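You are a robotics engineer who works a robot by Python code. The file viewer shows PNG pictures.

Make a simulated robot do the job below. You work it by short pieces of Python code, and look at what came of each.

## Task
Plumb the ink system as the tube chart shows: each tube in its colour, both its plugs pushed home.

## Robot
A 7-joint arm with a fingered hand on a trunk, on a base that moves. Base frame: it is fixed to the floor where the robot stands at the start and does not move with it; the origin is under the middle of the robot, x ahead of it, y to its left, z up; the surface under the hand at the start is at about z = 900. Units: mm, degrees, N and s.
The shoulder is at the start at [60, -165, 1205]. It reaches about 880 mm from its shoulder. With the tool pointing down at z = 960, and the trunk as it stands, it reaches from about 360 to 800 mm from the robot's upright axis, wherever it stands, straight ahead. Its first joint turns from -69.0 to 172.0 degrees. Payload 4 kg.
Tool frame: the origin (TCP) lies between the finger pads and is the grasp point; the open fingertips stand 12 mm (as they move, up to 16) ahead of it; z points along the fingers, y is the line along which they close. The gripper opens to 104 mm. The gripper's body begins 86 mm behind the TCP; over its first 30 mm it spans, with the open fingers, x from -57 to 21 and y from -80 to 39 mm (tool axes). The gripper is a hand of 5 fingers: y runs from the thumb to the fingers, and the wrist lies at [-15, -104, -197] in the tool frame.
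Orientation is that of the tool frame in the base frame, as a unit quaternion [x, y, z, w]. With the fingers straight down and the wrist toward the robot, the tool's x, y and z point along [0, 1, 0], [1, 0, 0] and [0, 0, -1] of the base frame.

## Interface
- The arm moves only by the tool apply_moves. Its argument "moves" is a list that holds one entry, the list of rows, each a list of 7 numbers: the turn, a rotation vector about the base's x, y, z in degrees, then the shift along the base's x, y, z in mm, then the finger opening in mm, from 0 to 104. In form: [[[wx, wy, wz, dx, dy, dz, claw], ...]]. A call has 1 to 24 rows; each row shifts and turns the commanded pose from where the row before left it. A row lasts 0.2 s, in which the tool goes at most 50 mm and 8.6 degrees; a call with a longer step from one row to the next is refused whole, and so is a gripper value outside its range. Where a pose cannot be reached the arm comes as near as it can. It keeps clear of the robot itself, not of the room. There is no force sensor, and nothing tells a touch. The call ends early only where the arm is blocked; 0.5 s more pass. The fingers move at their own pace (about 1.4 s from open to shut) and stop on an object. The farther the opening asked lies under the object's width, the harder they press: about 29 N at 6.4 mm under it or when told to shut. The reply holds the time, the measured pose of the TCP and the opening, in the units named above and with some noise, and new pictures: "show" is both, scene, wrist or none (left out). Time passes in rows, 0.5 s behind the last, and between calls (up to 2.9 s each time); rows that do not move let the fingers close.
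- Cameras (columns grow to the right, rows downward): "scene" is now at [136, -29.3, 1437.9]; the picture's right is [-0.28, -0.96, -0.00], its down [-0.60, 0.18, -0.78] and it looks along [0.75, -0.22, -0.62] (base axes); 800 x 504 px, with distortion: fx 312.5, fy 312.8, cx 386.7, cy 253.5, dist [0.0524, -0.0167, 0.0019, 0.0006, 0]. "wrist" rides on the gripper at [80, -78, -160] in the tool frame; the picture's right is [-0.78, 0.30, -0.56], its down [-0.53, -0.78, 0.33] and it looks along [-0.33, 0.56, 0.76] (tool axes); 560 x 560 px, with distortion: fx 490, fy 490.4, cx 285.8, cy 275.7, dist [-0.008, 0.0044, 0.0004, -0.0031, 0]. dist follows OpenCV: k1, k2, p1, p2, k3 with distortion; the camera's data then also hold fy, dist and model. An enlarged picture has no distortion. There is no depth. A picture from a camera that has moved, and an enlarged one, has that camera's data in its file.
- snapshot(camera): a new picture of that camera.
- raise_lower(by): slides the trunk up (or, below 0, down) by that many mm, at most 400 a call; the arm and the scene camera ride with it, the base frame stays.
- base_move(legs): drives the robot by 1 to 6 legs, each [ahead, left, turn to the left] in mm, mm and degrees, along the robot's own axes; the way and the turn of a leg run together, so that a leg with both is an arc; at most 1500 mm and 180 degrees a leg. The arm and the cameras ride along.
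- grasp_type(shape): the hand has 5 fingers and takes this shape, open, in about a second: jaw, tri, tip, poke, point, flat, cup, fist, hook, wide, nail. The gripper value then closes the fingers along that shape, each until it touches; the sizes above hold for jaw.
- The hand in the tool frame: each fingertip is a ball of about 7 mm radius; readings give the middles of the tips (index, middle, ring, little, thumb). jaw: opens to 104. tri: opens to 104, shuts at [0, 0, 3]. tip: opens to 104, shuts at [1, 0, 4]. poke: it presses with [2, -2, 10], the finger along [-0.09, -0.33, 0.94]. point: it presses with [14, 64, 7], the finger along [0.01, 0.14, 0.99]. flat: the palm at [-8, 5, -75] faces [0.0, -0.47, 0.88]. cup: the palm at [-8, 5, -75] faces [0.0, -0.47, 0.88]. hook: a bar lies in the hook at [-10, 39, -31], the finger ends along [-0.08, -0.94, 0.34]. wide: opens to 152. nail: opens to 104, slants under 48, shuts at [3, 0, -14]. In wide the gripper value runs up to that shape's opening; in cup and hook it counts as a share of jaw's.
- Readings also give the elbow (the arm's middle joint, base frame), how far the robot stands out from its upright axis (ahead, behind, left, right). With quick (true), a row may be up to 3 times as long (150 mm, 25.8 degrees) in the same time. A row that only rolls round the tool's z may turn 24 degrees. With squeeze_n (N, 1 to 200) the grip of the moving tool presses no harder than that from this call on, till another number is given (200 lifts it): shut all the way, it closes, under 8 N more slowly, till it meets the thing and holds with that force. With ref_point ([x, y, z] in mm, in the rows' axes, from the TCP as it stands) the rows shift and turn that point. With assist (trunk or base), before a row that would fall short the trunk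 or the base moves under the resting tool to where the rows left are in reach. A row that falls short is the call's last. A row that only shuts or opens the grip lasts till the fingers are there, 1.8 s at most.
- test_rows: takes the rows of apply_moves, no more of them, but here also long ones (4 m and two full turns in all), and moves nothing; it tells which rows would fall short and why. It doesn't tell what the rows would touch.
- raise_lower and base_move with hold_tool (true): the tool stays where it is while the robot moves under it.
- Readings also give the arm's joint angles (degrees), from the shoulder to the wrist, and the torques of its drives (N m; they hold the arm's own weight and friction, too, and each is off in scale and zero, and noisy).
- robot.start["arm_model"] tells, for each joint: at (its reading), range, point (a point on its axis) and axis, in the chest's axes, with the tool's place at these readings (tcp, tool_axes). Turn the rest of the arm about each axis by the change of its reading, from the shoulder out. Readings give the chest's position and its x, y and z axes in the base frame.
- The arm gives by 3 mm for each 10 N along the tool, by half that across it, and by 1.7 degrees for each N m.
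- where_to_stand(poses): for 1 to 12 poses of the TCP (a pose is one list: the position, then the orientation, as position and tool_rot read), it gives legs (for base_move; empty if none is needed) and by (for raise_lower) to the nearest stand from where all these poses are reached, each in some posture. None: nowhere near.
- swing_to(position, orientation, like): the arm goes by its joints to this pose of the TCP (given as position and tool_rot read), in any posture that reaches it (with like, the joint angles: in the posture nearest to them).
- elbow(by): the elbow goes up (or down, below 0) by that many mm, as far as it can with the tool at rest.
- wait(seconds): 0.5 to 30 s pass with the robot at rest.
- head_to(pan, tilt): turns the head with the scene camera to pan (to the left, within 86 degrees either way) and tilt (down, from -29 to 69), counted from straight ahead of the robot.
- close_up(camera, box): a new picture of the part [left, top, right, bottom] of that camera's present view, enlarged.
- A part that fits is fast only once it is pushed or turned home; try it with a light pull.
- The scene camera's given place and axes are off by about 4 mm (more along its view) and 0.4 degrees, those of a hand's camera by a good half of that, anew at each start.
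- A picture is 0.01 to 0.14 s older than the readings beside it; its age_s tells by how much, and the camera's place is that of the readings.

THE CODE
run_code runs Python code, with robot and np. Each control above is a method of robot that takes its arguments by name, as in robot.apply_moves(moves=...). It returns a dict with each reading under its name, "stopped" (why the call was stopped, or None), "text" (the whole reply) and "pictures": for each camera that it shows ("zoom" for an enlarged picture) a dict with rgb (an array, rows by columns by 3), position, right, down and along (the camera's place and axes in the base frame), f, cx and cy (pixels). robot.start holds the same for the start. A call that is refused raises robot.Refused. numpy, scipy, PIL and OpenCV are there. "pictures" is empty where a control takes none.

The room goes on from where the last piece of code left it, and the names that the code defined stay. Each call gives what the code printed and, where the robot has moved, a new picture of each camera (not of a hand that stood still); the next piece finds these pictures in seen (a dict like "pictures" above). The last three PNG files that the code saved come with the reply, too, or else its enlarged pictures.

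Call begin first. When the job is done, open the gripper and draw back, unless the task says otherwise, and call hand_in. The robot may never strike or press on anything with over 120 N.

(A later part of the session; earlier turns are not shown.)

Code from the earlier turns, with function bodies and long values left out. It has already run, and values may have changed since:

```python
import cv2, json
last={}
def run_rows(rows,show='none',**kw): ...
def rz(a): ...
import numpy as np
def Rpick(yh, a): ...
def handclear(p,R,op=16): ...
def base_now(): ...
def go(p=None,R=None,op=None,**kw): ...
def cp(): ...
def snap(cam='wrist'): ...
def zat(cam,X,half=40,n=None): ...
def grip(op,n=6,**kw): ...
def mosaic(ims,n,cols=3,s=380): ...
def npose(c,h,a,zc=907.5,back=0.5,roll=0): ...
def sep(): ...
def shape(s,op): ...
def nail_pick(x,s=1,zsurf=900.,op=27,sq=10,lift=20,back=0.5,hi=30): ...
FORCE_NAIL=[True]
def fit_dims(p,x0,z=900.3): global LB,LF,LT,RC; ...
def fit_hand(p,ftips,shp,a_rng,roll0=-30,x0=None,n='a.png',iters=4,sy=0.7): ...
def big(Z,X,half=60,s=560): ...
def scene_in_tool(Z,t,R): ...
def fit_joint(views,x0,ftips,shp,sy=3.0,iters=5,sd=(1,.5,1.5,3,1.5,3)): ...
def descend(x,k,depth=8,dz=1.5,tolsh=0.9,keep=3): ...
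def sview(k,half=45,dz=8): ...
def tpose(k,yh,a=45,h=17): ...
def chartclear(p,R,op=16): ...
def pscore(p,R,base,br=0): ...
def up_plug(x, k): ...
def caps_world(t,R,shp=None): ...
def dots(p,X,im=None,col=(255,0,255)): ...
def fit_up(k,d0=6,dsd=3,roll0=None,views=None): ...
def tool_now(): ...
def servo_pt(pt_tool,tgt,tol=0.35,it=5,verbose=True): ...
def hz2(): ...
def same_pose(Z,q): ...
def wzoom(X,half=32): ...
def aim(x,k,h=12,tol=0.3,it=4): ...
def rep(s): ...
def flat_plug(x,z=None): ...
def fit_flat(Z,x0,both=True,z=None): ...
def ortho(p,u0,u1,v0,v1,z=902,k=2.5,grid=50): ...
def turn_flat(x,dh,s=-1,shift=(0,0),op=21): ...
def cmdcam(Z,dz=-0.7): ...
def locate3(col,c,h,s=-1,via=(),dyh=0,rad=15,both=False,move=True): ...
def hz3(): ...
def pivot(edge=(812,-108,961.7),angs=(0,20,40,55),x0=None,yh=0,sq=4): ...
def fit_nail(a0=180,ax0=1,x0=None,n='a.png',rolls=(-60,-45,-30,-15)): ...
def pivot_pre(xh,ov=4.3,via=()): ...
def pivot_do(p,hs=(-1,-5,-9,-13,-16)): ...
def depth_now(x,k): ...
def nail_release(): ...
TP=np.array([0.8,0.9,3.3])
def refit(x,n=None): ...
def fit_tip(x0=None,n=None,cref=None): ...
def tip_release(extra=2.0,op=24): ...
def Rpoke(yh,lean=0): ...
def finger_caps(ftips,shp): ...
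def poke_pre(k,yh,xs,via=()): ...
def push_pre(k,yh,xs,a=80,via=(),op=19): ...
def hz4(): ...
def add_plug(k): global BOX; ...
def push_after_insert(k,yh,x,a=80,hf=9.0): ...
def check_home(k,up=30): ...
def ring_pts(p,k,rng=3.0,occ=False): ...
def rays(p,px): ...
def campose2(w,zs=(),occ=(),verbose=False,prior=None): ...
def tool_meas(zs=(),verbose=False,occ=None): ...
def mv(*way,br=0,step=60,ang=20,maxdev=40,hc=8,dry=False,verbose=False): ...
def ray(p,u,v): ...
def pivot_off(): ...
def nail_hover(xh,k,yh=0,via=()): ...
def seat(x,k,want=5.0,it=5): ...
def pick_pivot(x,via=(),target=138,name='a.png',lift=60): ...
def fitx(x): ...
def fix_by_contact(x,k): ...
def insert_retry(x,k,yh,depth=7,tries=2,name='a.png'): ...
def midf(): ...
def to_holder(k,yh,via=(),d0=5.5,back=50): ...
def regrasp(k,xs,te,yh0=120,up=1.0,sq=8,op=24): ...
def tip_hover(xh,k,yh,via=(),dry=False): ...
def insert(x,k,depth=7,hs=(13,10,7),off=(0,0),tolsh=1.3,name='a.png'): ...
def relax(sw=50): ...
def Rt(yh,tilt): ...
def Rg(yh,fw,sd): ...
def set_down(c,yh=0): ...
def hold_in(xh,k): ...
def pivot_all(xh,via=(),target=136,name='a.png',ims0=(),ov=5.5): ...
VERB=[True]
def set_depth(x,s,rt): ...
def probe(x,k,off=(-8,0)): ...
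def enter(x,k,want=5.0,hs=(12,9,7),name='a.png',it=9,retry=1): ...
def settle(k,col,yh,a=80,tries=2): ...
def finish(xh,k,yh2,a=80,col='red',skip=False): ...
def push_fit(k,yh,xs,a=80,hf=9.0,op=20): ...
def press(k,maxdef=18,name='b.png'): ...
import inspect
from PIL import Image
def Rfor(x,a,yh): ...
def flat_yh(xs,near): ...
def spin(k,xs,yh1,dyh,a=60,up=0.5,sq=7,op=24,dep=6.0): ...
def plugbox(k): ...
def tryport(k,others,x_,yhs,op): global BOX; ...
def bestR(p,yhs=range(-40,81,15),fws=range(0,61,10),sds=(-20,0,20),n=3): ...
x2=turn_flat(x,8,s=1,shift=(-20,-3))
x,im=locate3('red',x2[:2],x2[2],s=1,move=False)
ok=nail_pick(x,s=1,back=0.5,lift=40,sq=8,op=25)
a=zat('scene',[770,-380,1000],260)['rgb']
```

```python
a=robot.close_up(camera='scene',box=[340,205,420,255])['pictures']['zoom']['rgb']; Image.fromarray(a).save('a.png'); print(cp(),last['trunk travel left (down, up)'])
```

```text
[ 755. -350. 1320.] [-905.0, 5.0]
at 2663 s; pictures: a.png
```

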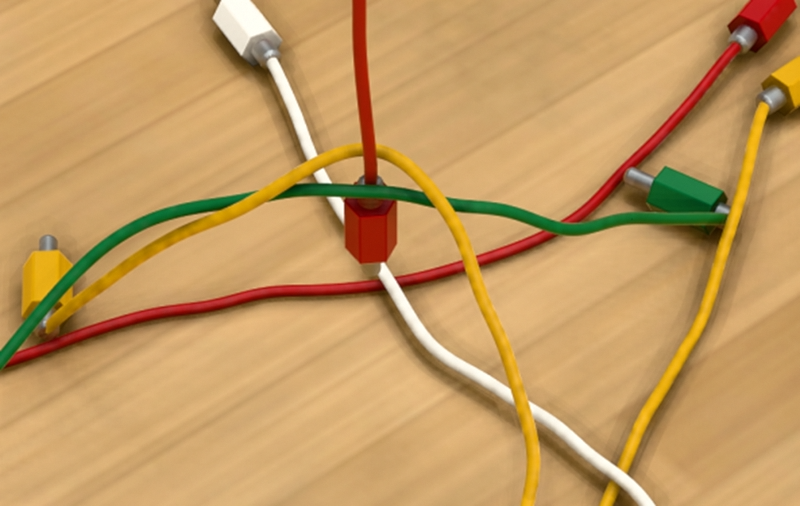

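```python
def zs(pt,r=70): return zat('scene',pt,r)['rgb']
ims=[]
for p in ([790,-380,1322],[825,-410,1322]):
    mv((np.array(p,float),Rg(15,40,0))); ims.append(zs([770,-370,945],90))
mosaic([cv2.resize(i[:,148:652],(504,504)) for i in ims],'a.png',s=504); print(sep())
```

```text
plan n 1 cost 3 dev 0 clear 264 minjm 26 qend [-40.  40.  98.  92.  88. -61. -34.]
plan n 1 cost 5 dev 1 clear 272 minjm 25 qend [-41.  47.  97.  80.  91. -60. -40.]
23.3
at 2666 s; pictures: scene, wrist, a.png
```

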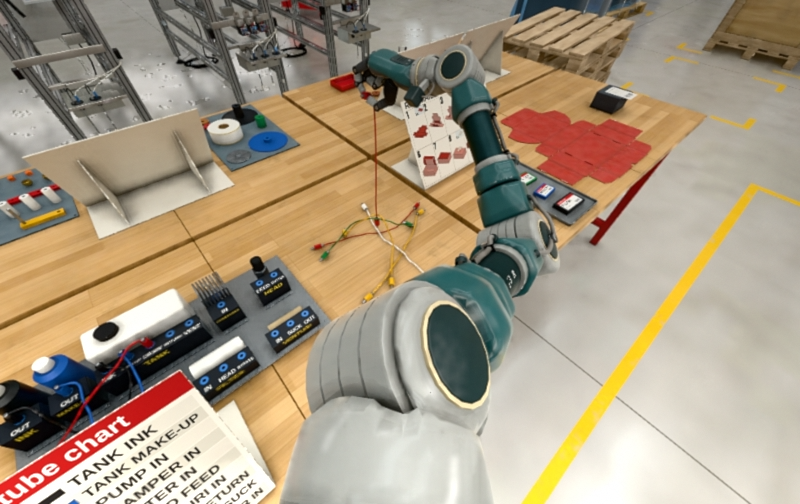

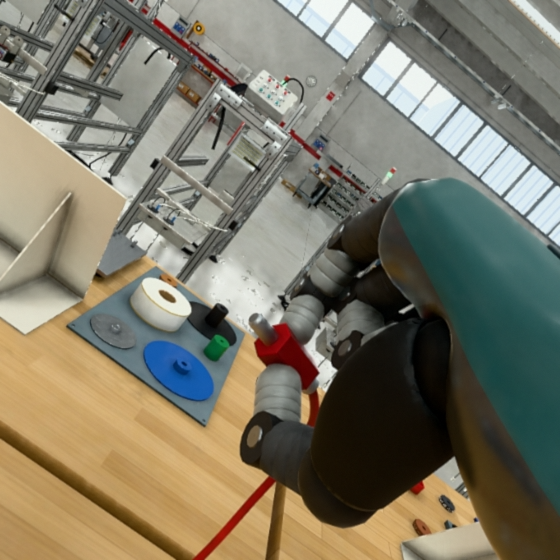

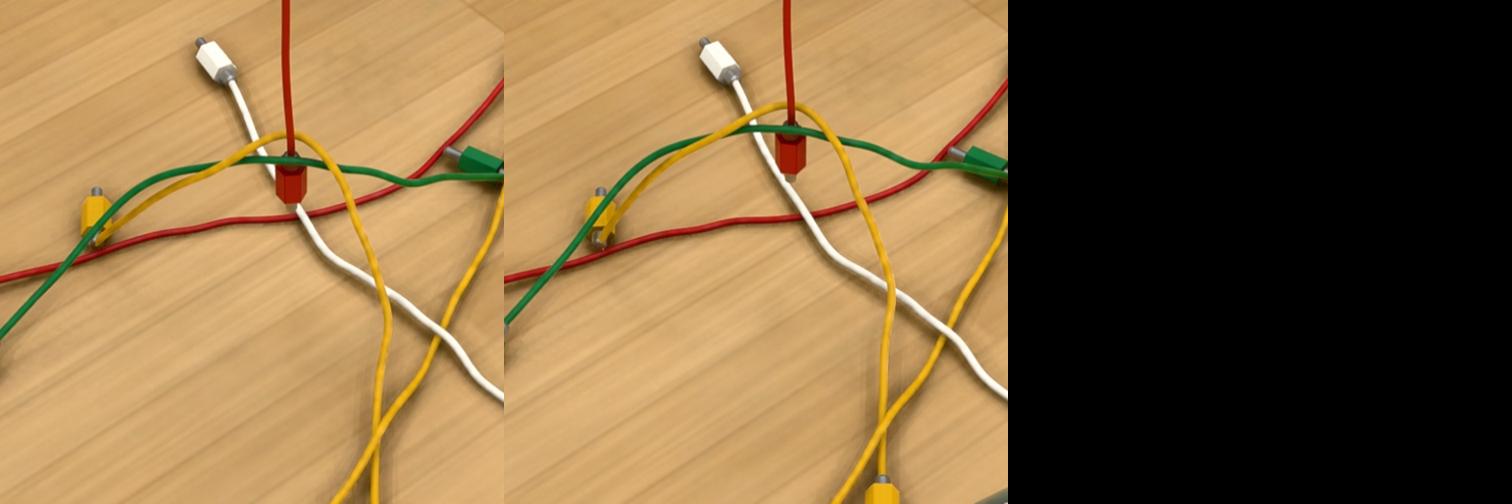

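```python
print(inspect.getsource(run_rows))
mv((np.array([785,-375,1325.]),Rg(15,40,0))); ims=[zs([770,-370,945],90)]
run_rows([[0,0,0,0,0,dz,0] for dz in (-30,30,-30,30,-30,30,0)]); ims.append(zs([770,-370,945],90))
mosaic([cv2.resize(i[:,148:652],(504,504)) for i in ims],'a.png',s=504); print(sep(),cp())
```

```text
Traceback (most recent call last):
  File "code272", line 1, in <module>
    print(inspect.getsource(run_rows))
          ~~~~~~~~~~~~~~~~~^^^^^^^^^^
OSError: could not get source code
at 2666 s; pictures: none, as the robot has not moved
```

```python
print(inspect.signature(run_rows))
mv((np.array([785,-375,1325.]),Rg(15,40,0))); ims=[zs([770,-370,945],90)]
run_rows([[0,0,0,0,0,dz,0] for dz in (-30,30,-30,30,-30,30,0)]); ims.append(zs([770,-370,945],90))
mosaic([cv2.resize(i[:,148:652],(504,504)) for i in ims],'a.png',s=504); print(sep(),cp())
```

```text
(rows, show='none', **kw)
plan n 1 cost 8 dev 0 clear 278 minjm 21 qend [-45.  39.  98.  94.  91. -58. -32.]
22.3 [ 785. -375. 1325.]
at 2671 s; pictures: scene, wrist, a.png
```

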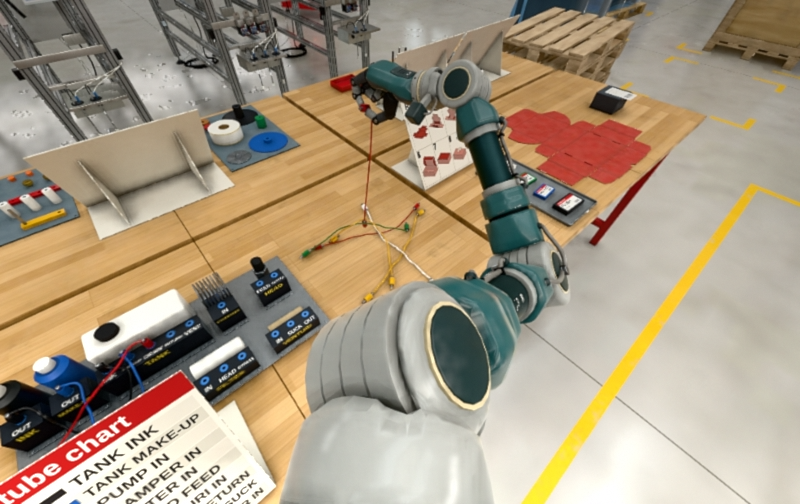

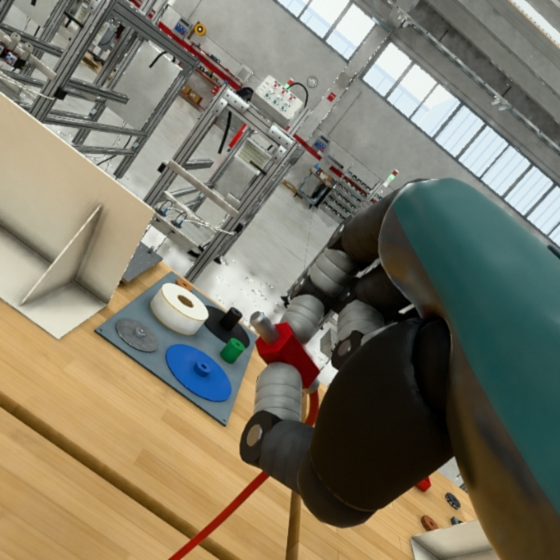

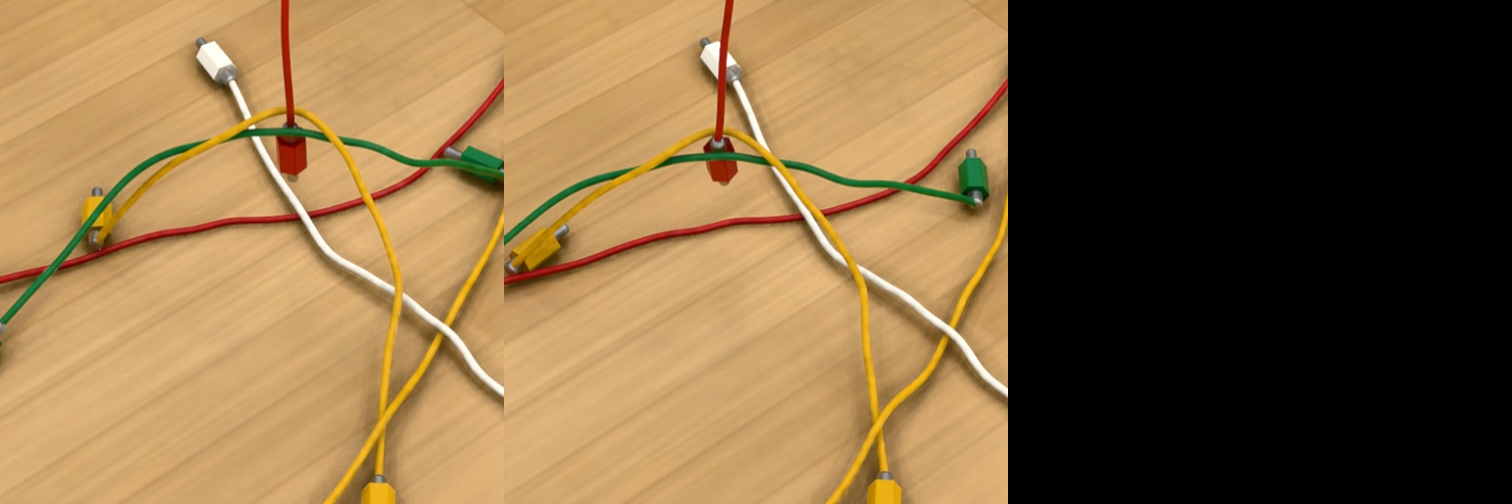

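```python
mv(([720,-320,1290.],Rg(20,40,0)),([650,-240,1230.],Rg(30,40,0)),([620,-150,1140.],Rg(40,25,0))); ims=[zs([770,-350,920],100)]
mv(([600,-95,1120.],Rg(50,20,0))); ims.append(zs([770,-350,920],100))
mosaic([cv2.resize(i[:,148:652],(504,504)) for i in ims],'a.png',s=504); print(sep(),cp())
```

```text
plan n 8 cost 33 dev 1 clear 214 minjm 15 qend [-44.   8.  74. 129.  88. -64. -42.]
plan n 2 cost 36 dev 0 clear 184 minjm 11 qend [-43.  10.  66. 133.  84. -68. -42.]
24.0 [ 600.  -95. 1120.]
at 2685 s; pictures: scene, wrist, a.png
```

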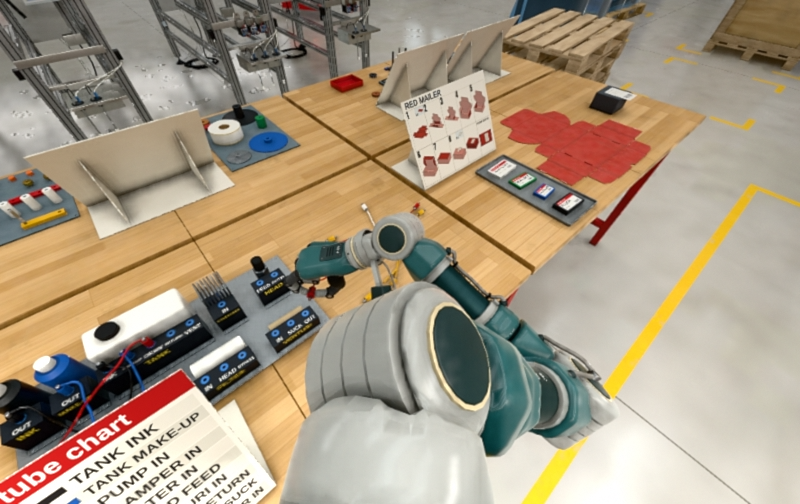

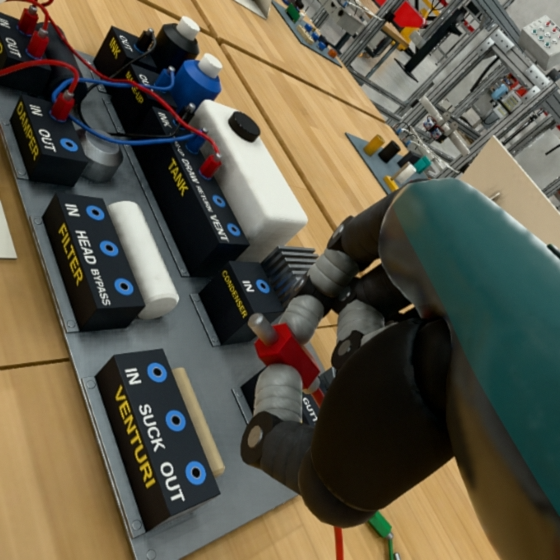

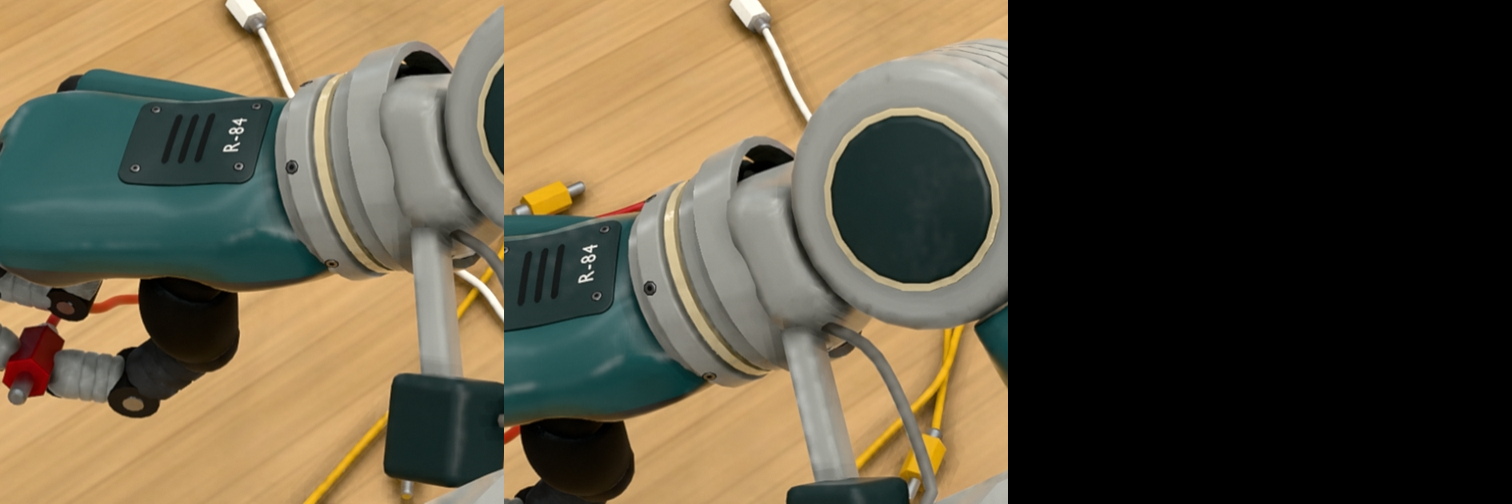

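```python
mv(([590,-50,1030.],Rpick(20,0))); set_down([580,-30],yh=-20); a=snap()['rgb']
mv(([620,-100,1060.],Rpick(0,0)),([690,-400,1150.],Rpick(0,0))); w=snap(); Image.fromarray(ortho(w,600,950,-520,-120,k=2.4)).save('a.png'); Image.fromarray(a).save('b.png')
```

```text
plan n 2 cost 138 dev 5 clear 106 minjm 5 qend [-37.   9.  38. 139.  26. -73.   6.]
plan n 2 cost 97 dev 3 clear 20 minjm 7 qend [-34.  11.  12. 130. -17. -80.  63.]
plan n 9 cost 194 dev 2 clear 23 minjm 4 qend [-39.  33.  90.  98.  58. -85. -15.]
at 2708 s; pictures: scene, wrist, a.png, b.png
```

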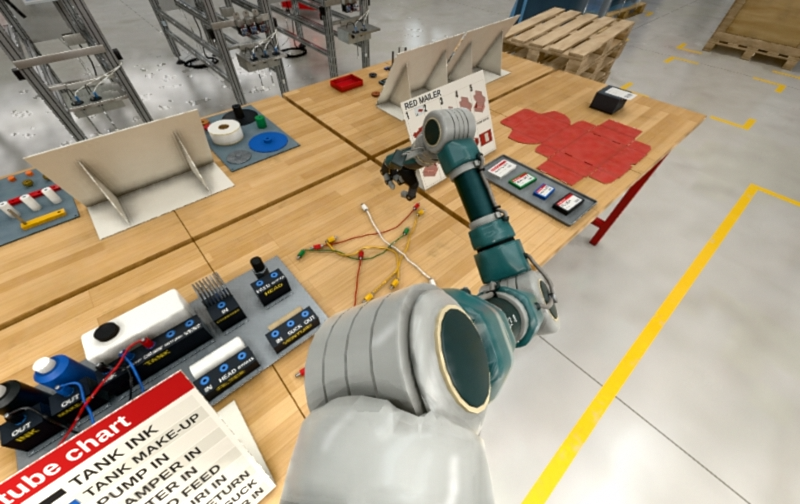

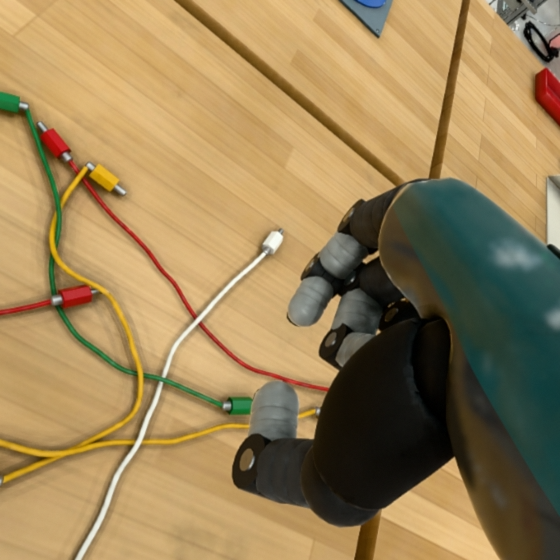

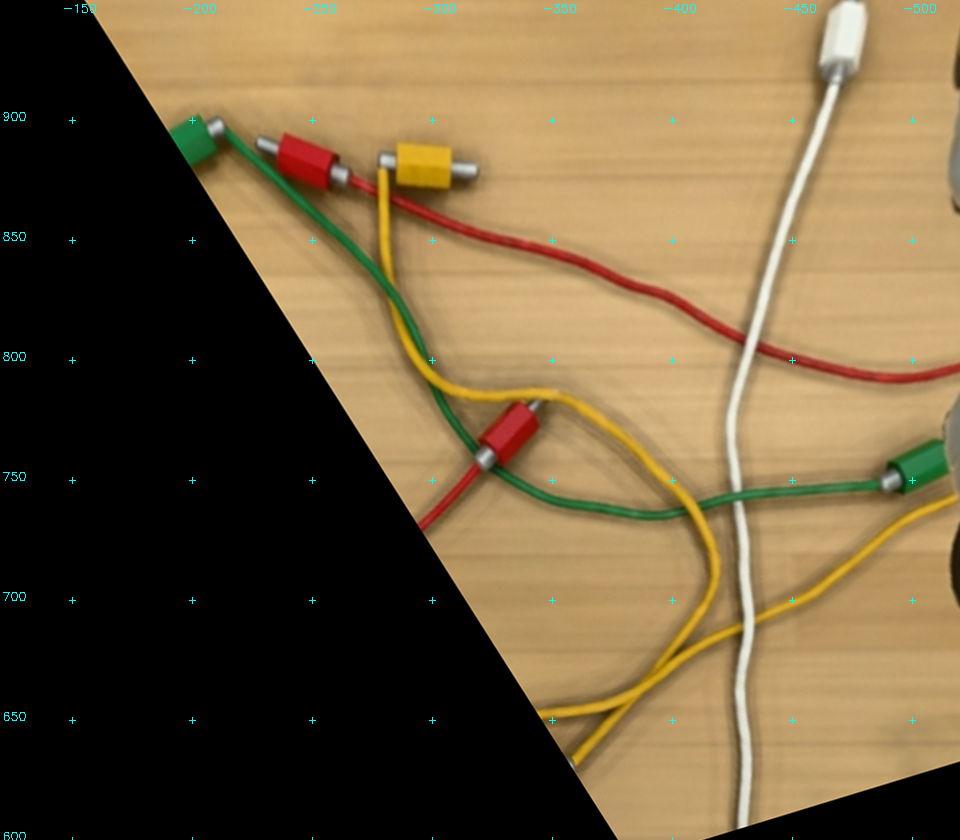

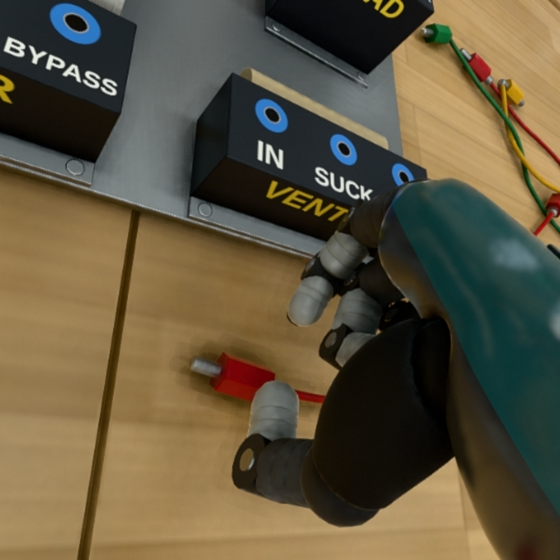

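```python
x,im=locate3('red',(769,-332),-47,both=True); print(x); Image.fromarray(im).save('a.png')
```

```text
plan n 4 cost 30 dev 2 clear 88 minjm 30 qend [-20.  45.  64.  56.  71. -76. -71.]
flat [ 768.01 -330.14  -44.33] [89, 74]
flat [ 768.91 -329.91  -43.68] [89]
flat [ 769.04 -328.99  -43.66] [86]
[ 768.65 -329.68  -43.89]
at 2715 s; pictures: scene, wrist, a.png
```

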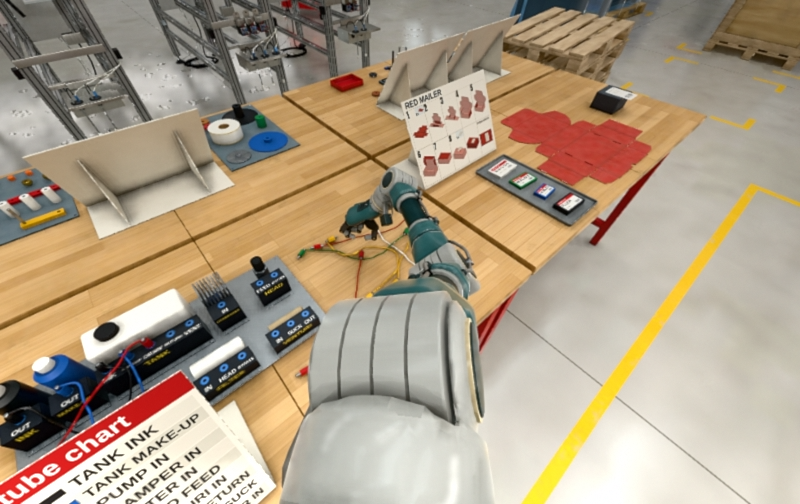

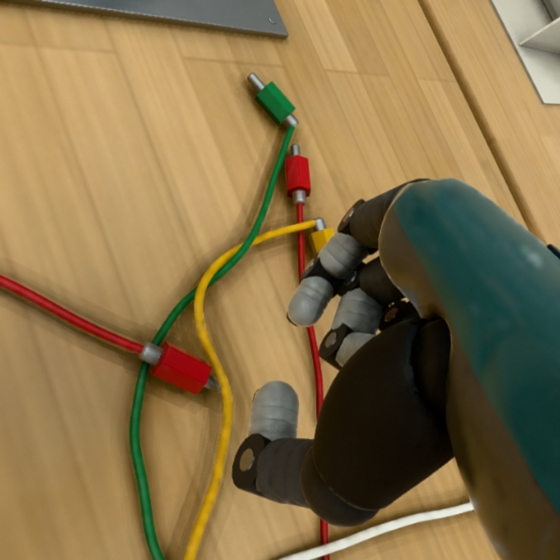

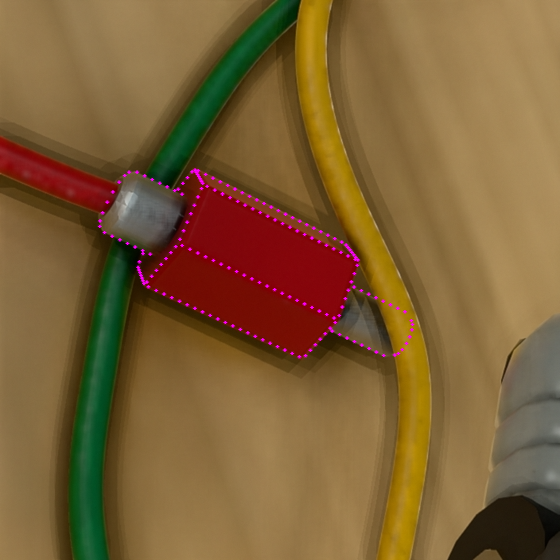

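```python
def tip_drag(x,to,dh=0,s=-1,along=0,lift=0,op=19,sq=4,z=909.0,via=()):
    yh=x[2]+90 if s==-1 else x[2]-90; R=Rpick(yh,0); d=rz(x[2])@[1,0,0]; c=np.array([x[0],x[1],z])+d*along
    shape('tip',op); FORCE_NAIL[0]=False; p=c-R@TP
    go(p+[0,0,25],R,step=20); go(p,step=5); grip(0,6,squeeze_n=sq); print('sep',sep()); ims=[hz4()['rgb']]
    if lift: go(p+[0,0,lift],step=3)
    R2=rz(dh)@R; c2=np.array([to[0],to[1],z])+rz(dh)@d*along
    for w in via: go(np.array([w[0],w[1],z+lift])-R@TP,step=8)
    go(c2+[0,0,lift]-R2@TP,R2,step=8); ims.append(hz4()['rgb']); go(c2-R2@TP,step=3); print('sep',sep()); grip(op+2,5); go(cp()+[0,0,35],step=10); mosaic(ims,'a.png')
    return np.array([to[0],to[1],x[2]+dh])
xb=tip_drag(x,(725,-283),dh=0,along=-4,lift=6,op=18)
```

```text
sep 26.9
sep 24.0
at 2730 s; pictures: scene, wrist, a.png
```

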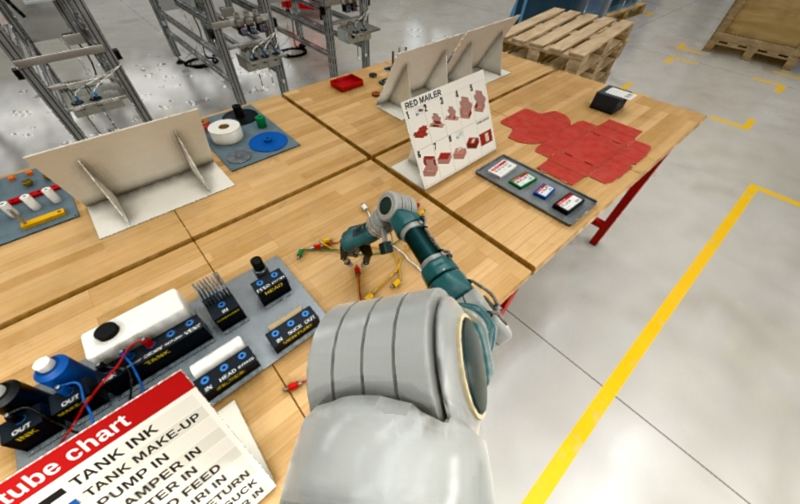

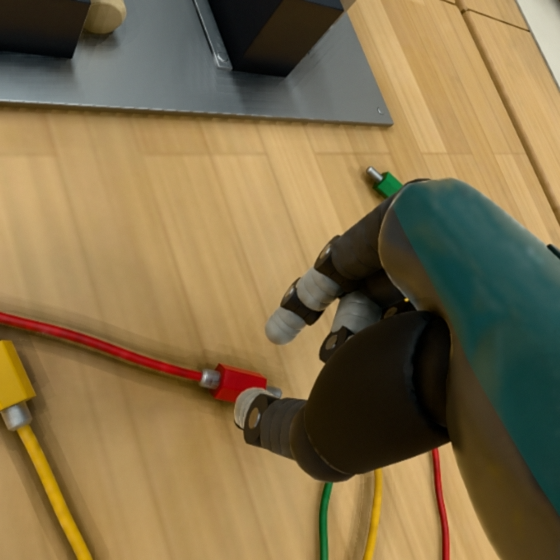

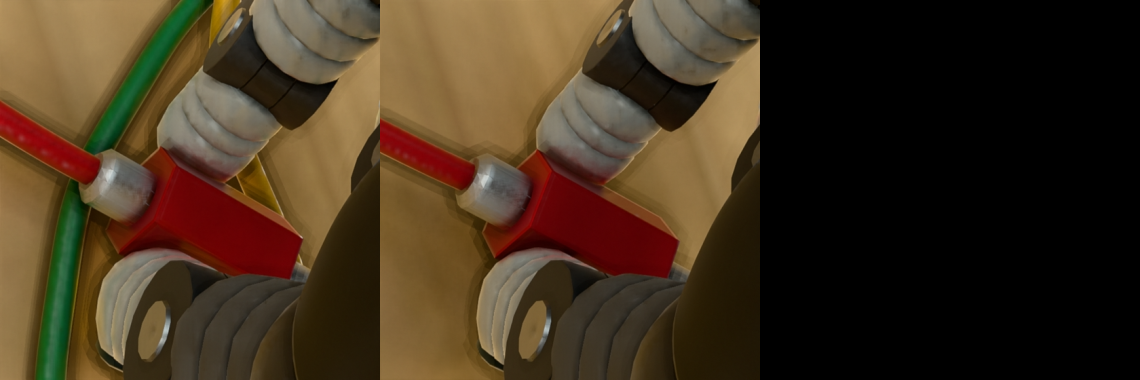

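```python
shape('nail',25); FORCE_NAIL[0]=True
mv(([690,-250,1030.],Rpick(50,0)),([540,-130,1060.],Rpick(60,0))); w=snap(); Image.fromarray(ortho(w,420,740,-300,140,k=2.0)).save('a.png')
```

```text
plan n 6 cost 37 dev 2 clear 64 minjm 11 qend [-43.   8.  64. 133.  73. -86. -48.]
at 2741 s; pictures: scene, wrist, a.png
```

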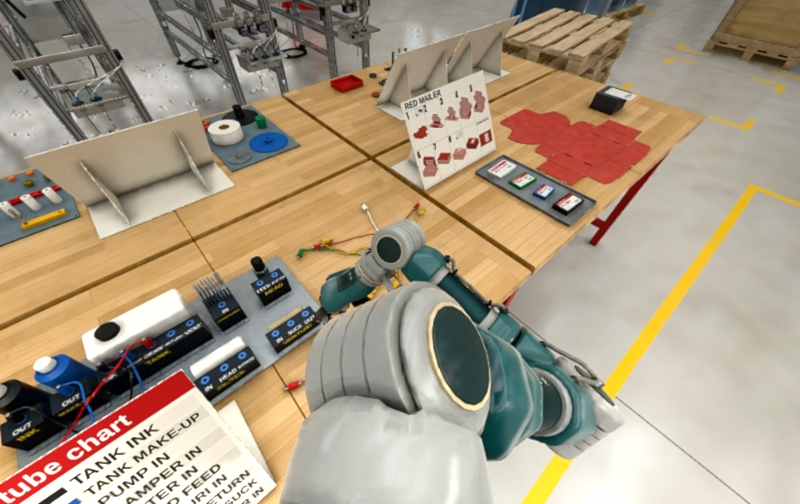

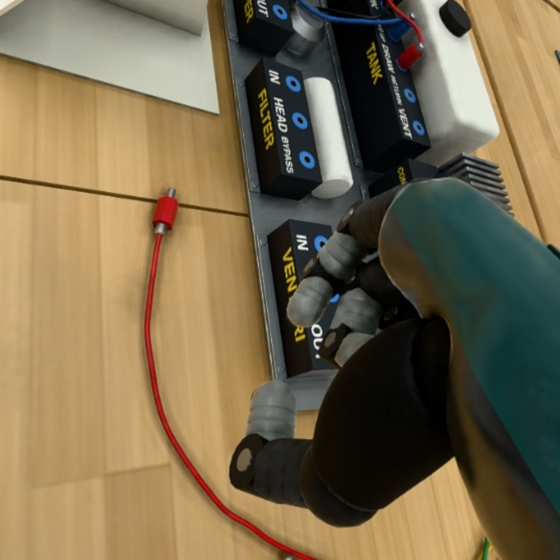

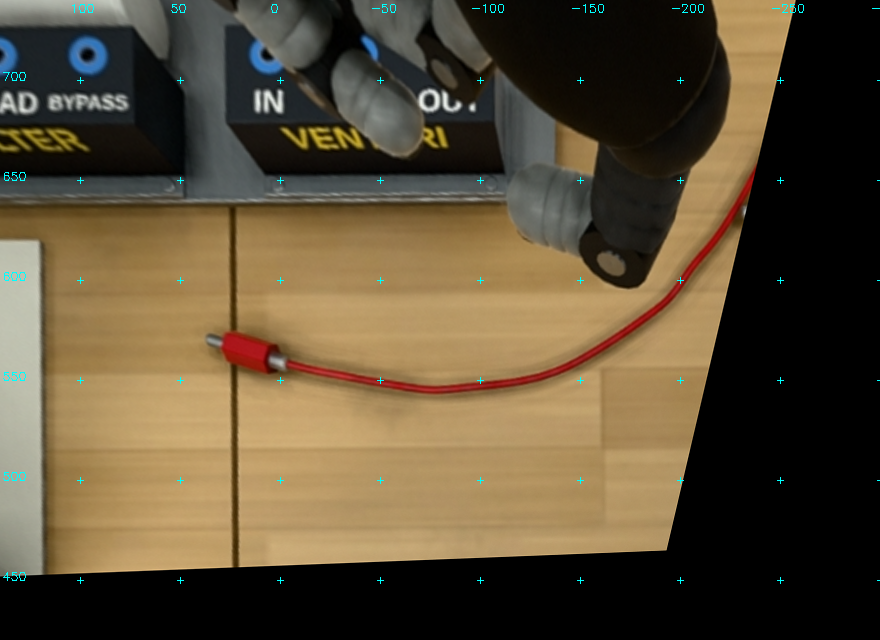

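```python
x,im=locate3('red',(564,13),70,via=[([570,-50,1040.],Rpick(115,0))],both=True); print(x); Image.fromarray(im).save('a.png')
pp,Rp=npose(x,x[2]+180,0,zc=907); print(pscore(pp,Rp,base_now()),handclear(pp,Rp,25).round())
```

```text
plan n 6 cost 52 dev 4 clear 28 minjm 16 qend [  -7.   55.   -8.  105.   89.  -92. -101.]
flat [563.06  11.37  72.4 ] [99, 79]
flat [563.05  11.7   72.45] [96]
flat [563.41  11.57  72.29] [94]
[563.17  11.55  72.38]
29.999999999999996 [ -1.  -0.  20.  62.  -0.   2.  32.  38.  14.  22.  30.  12.  22.  30.
  59.  46.  48.  59.  84.  96. 113.]
at 2751 s; pictures: scene, wrist, a.png
```

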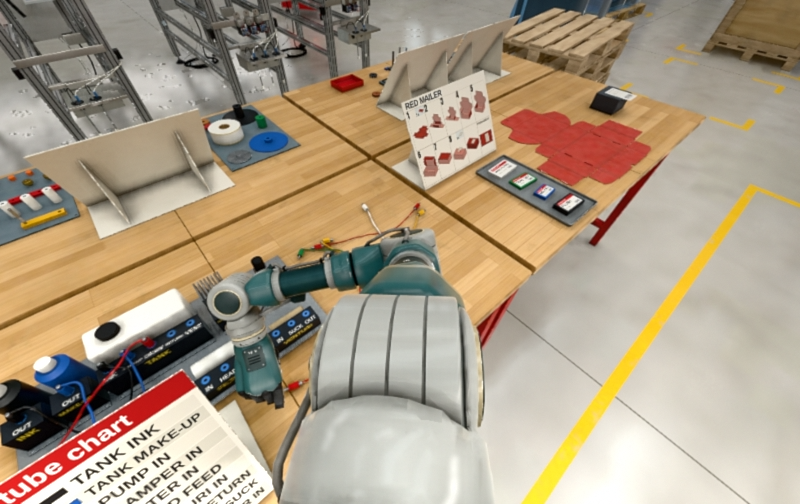

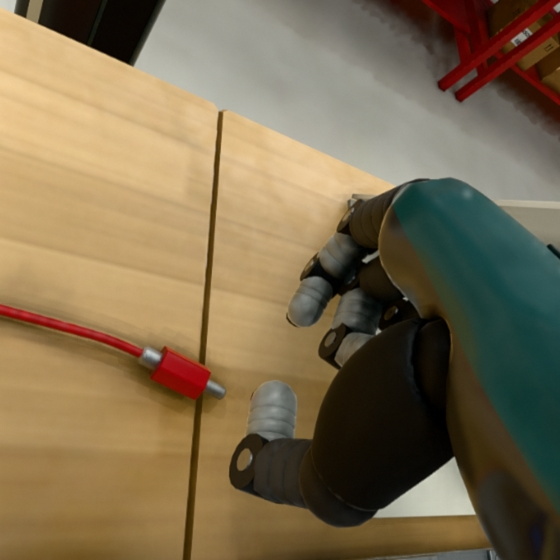

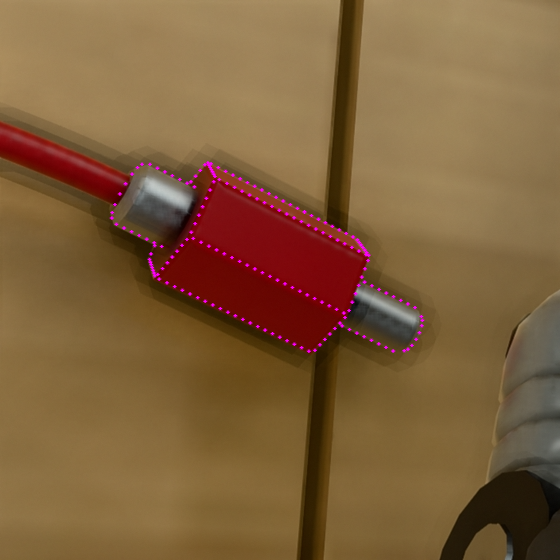

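```python
xh=pick_pivot(x,via=[([600,20,1030.],Rpick(120,0)),([680,10,1060.],Rpick(70,0)),([770,-60,1060.],Rpick(25,0))],target=136); print(xh,sep())
```

```text
nail F 4.5 sep 25.2 -> 25.2 [[3.3, 11.6, -14.3], [3.8, -13.6, -15.9]]
nail fit [  2.16   0.18 -12.77 182.2    0.7    4.17] [(71, 182), (70, 183), (70, 182), (67, 183), (62, 183), (61, 183)] lat -1.6 ax 0.6 sep 25.2
plan n 11 cost 48 dev 2 clear 28 minjm 26 qend [-14.  33.  36.  98.  24. -68.  19.]
nail fit [  0.76   0.17  -8.62 186.06   2.55 -43.11] [(65, 186), (58, 193), (55, 185), (29, 192), (25, 193), (19, 182)] lat -5.9 ax 1.4 sep 24.9
 bias [-1.44  2.24  0.7 ] 3 L 17.5 D 12.0 h0 5.3
nail fit [  0.81   0.06 -10.95 151.54  -0.58 -38.11] [(53, 152), (53, 151), (53, 152), (53, 152), (37, 154), (33, 146)] lat -2.0 ax 3.3 sep 23.3
nail fit [  0.51   0.31 -11.4  142.67   1.72 -37.56] [(57, 143), (57, 143), (57, 143), (56, 143), (44, 142), (41, 145)] lat -0.9 ax 3.6 sep 24.4
nail fit [  0.11   0.18 -11.48 136.38   0.51 -37.54] [(47, 136), (46, 137), (45, 137), (45, 137), (44, 136), (39, 136)] lat -0.2 ax 3.9 sep 24.4
nail fit [ -0.9    0.37  -9.79 136.96   2.11 -33.75] [(46, 137), (44, 138), (44, 138), (37, 137), (36, 132), (30, 139)] lat -0.8 ax 5.8 sep 23.8
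nail fit [ -1.01   0.55  -9.92 133.8    4.05 -28.45] [(30, 134), (26, 135), (26, 136), (25, 136), (25, 136), (17, 132)] lat -0.3 ax 5.8 sep 23.8
nail fit [ -0.09   0.32 -11.29 136.62   2.52 -33.63] [(50, 137), (49, 136), (48, 137), (48, 137), (45, 138), (43, 137)] lat -0.2 ax 4.2 sep 23.0
[ -0.09   0.32 -11.29 136.62   2.52 -33.63] 23.0
at 2786 s; pictures: scene, wrist, a.png
```

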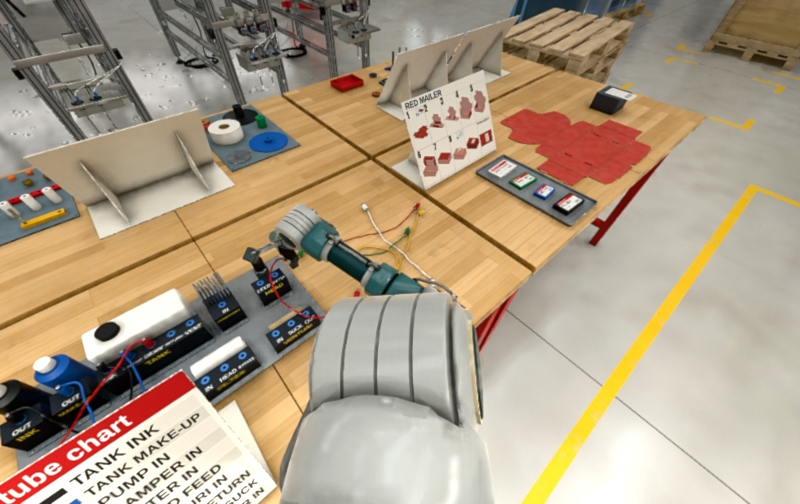

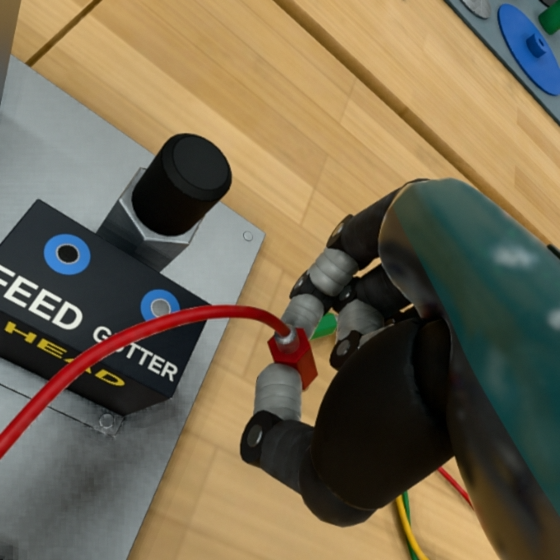

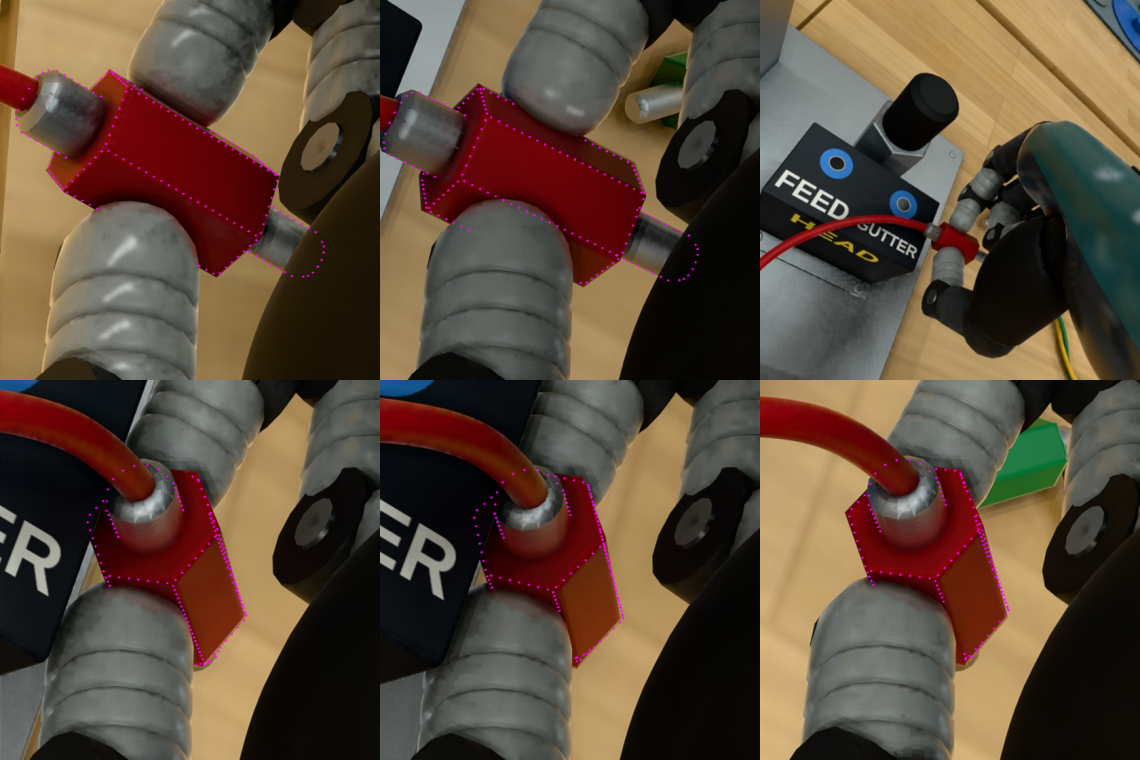

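```python
xh,im=nail_hover(xh,'F_BYP',via=[([750,-80,1030.],Rpick(0,0))]); Image.fromarray(im).save('b.png'); VERB[0]=False
xh,ok=enter(xh,'F_BYP'); print(ok)
if ok:
    nail_release()
    mv(([640,-40,1060.],Rpick(15,0)),([570,-220,1080.],Rpick(40,0))); w=snap(); Image.fromarray(ortho(w,440,780,-320,100,k=2.0)).save('c.png')
```

```text
score 30 clear 6.0
plan n 6 cost 21 dev 2 clear 33 minjm 27 qend [-25.  14.  29. 113.  48. -46.  32.]
nail fit [  0.45   0.17 -11.91 137.66  -0.79 -27.06] [(51, 138), (50, 137), (49, 137), (49, 136)] lat -0.2 ax 3.3 sep 23.0
 bias [-1.99 -0.84 -0.17] sd [0.62 0.09 0.48] n 7.6 tilt [-0.13 -0.  ]
  h 4 [0.38 0.82 3.96] 6.8
  h 3 [0.4  0.88 2.23] 6.8
  h 2.2 [ 0.23 -0.46  1.56] 6.9
  tip [-0.44 -1.54 -1.69] depth 3.2 tilt [-1.2 -0.7] slip 0.0 defl 0.2 6.5
  tip [ 0.   -1.5  -2.18] depth 3.2 tilt [-0.8 -0.3] slip 0.8 defl 0.3 6.3
  tip [ 0.23 -1.23 -2.93] depth 3.5 tilt [-0.6  0.3] slip 0.8 defl 1.0 5.8
  tip [-0.07 -1.77 -4.51] depth 5.8 tilt [ 0.4 -0.4] slip 0.8 defl 0.8 6.4
True
plan n 7 cost 181 dev 3 clear 69 minjm 7 qend [-44.  10.  76. 125.  74. -84. -40.]
at 2815 s; pictures: scene, wrist, b.png, a.png, c.png
```

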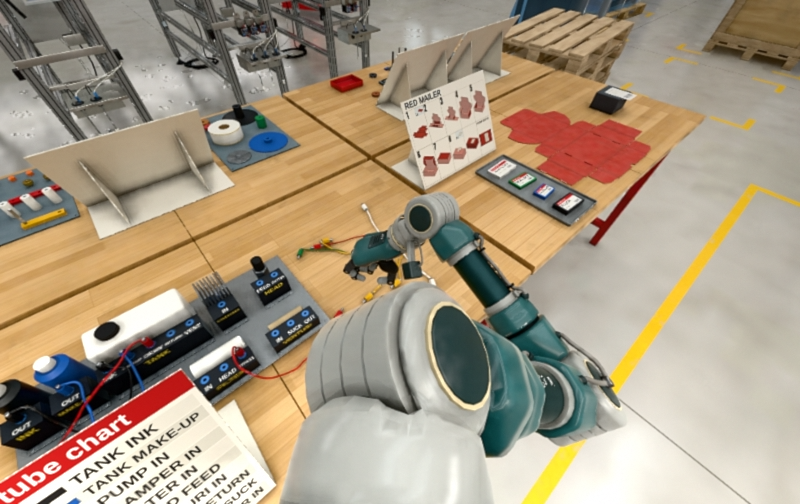

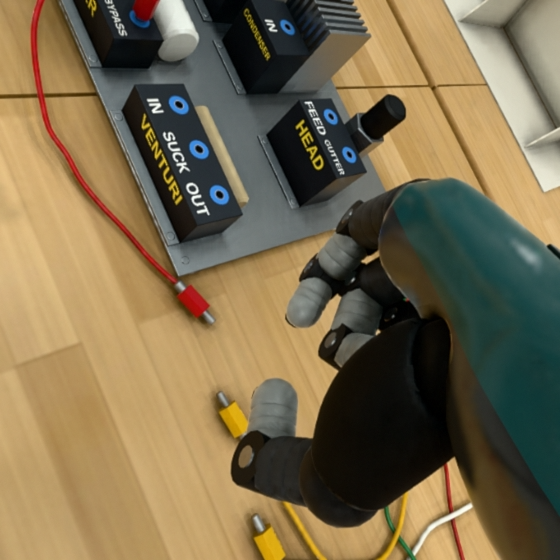

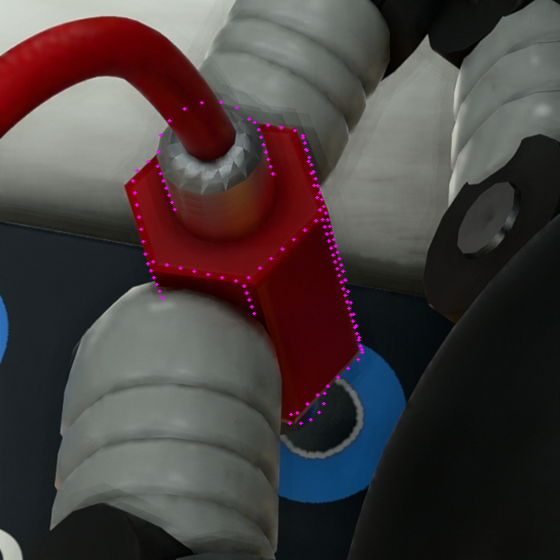

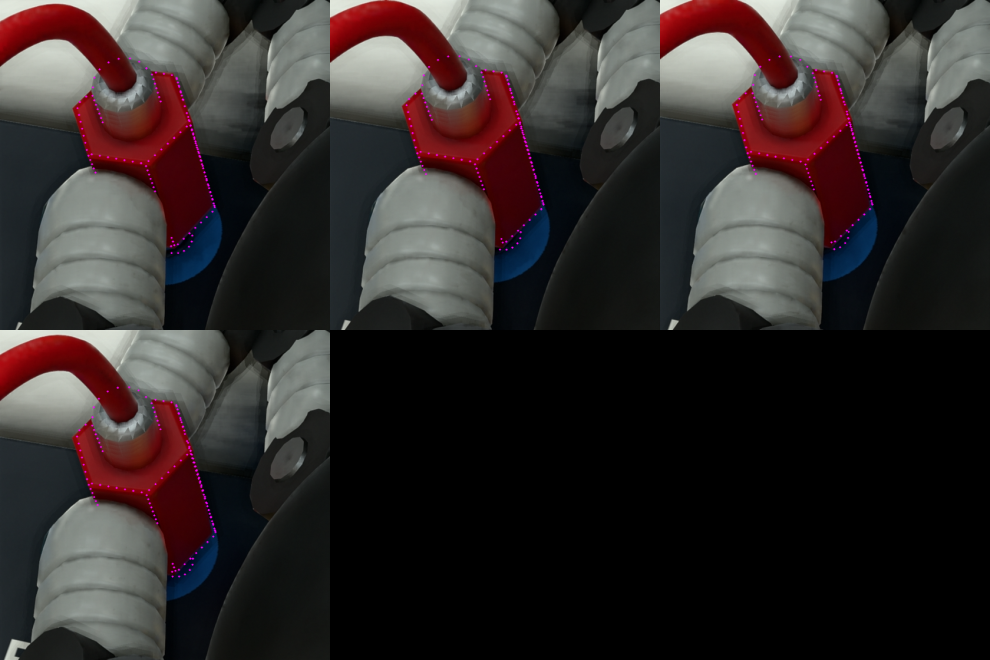

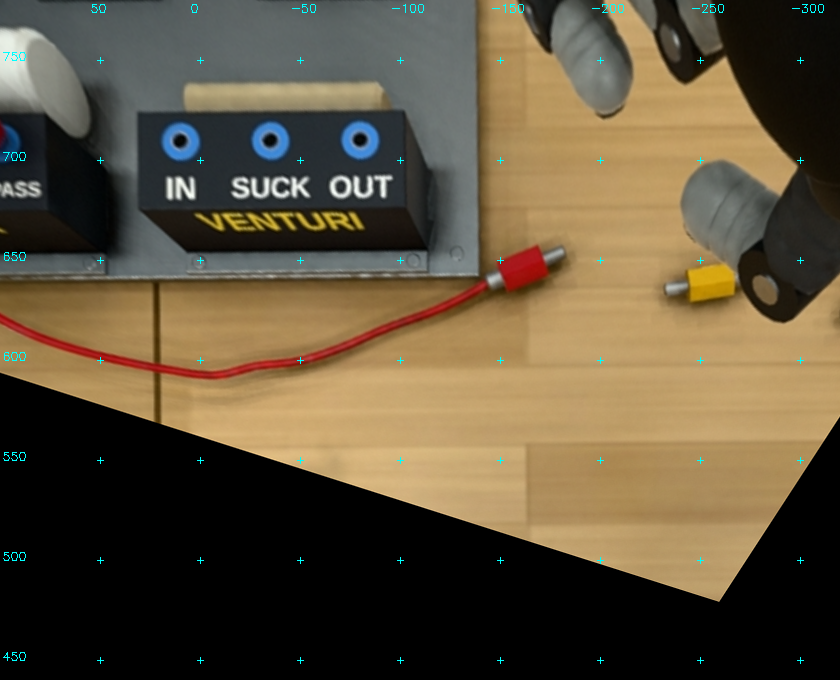

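```python
VERB[0]=True
x,im=locate3('red',(644,-162),-66,both=True); print(x)
xb=tip_drag(x,(605,-170),dh=-15,along=0,lift=0,op=21)
shape('nail',25); FORCE_NAIL[0]=True
x,im=locate3('red',xb[:2],xb[2],move=False); print(x); Image.fromarray(im).save('b.png')
```

```text
plan n 3 cost 12 dev 1 clear 69 minjm 21 qend [-30.  11.  58. 114.  48. -70. -26.]
flat [ 645.04 -162.41  -68.18] [105, 80]
flat [ 644.29 -161.64  -68.16] [105]
flat [ 644.28 -162.13  -68.2 ] [102]
[ 644.54 -162.06  -68.18]
sep 25.799999999999997
sep 25.799999999999997
flat [ 604.01 -169.64  -79.3 ] [100]
flat [ 603.6  -168.17  -79.08] [95]
flat [ 602.88 -168.99  -79.07] [98]
[ 603.49 -168.93  -79.15]
at 2838 s; pictures: scene, wrist, a.png, b.png
```

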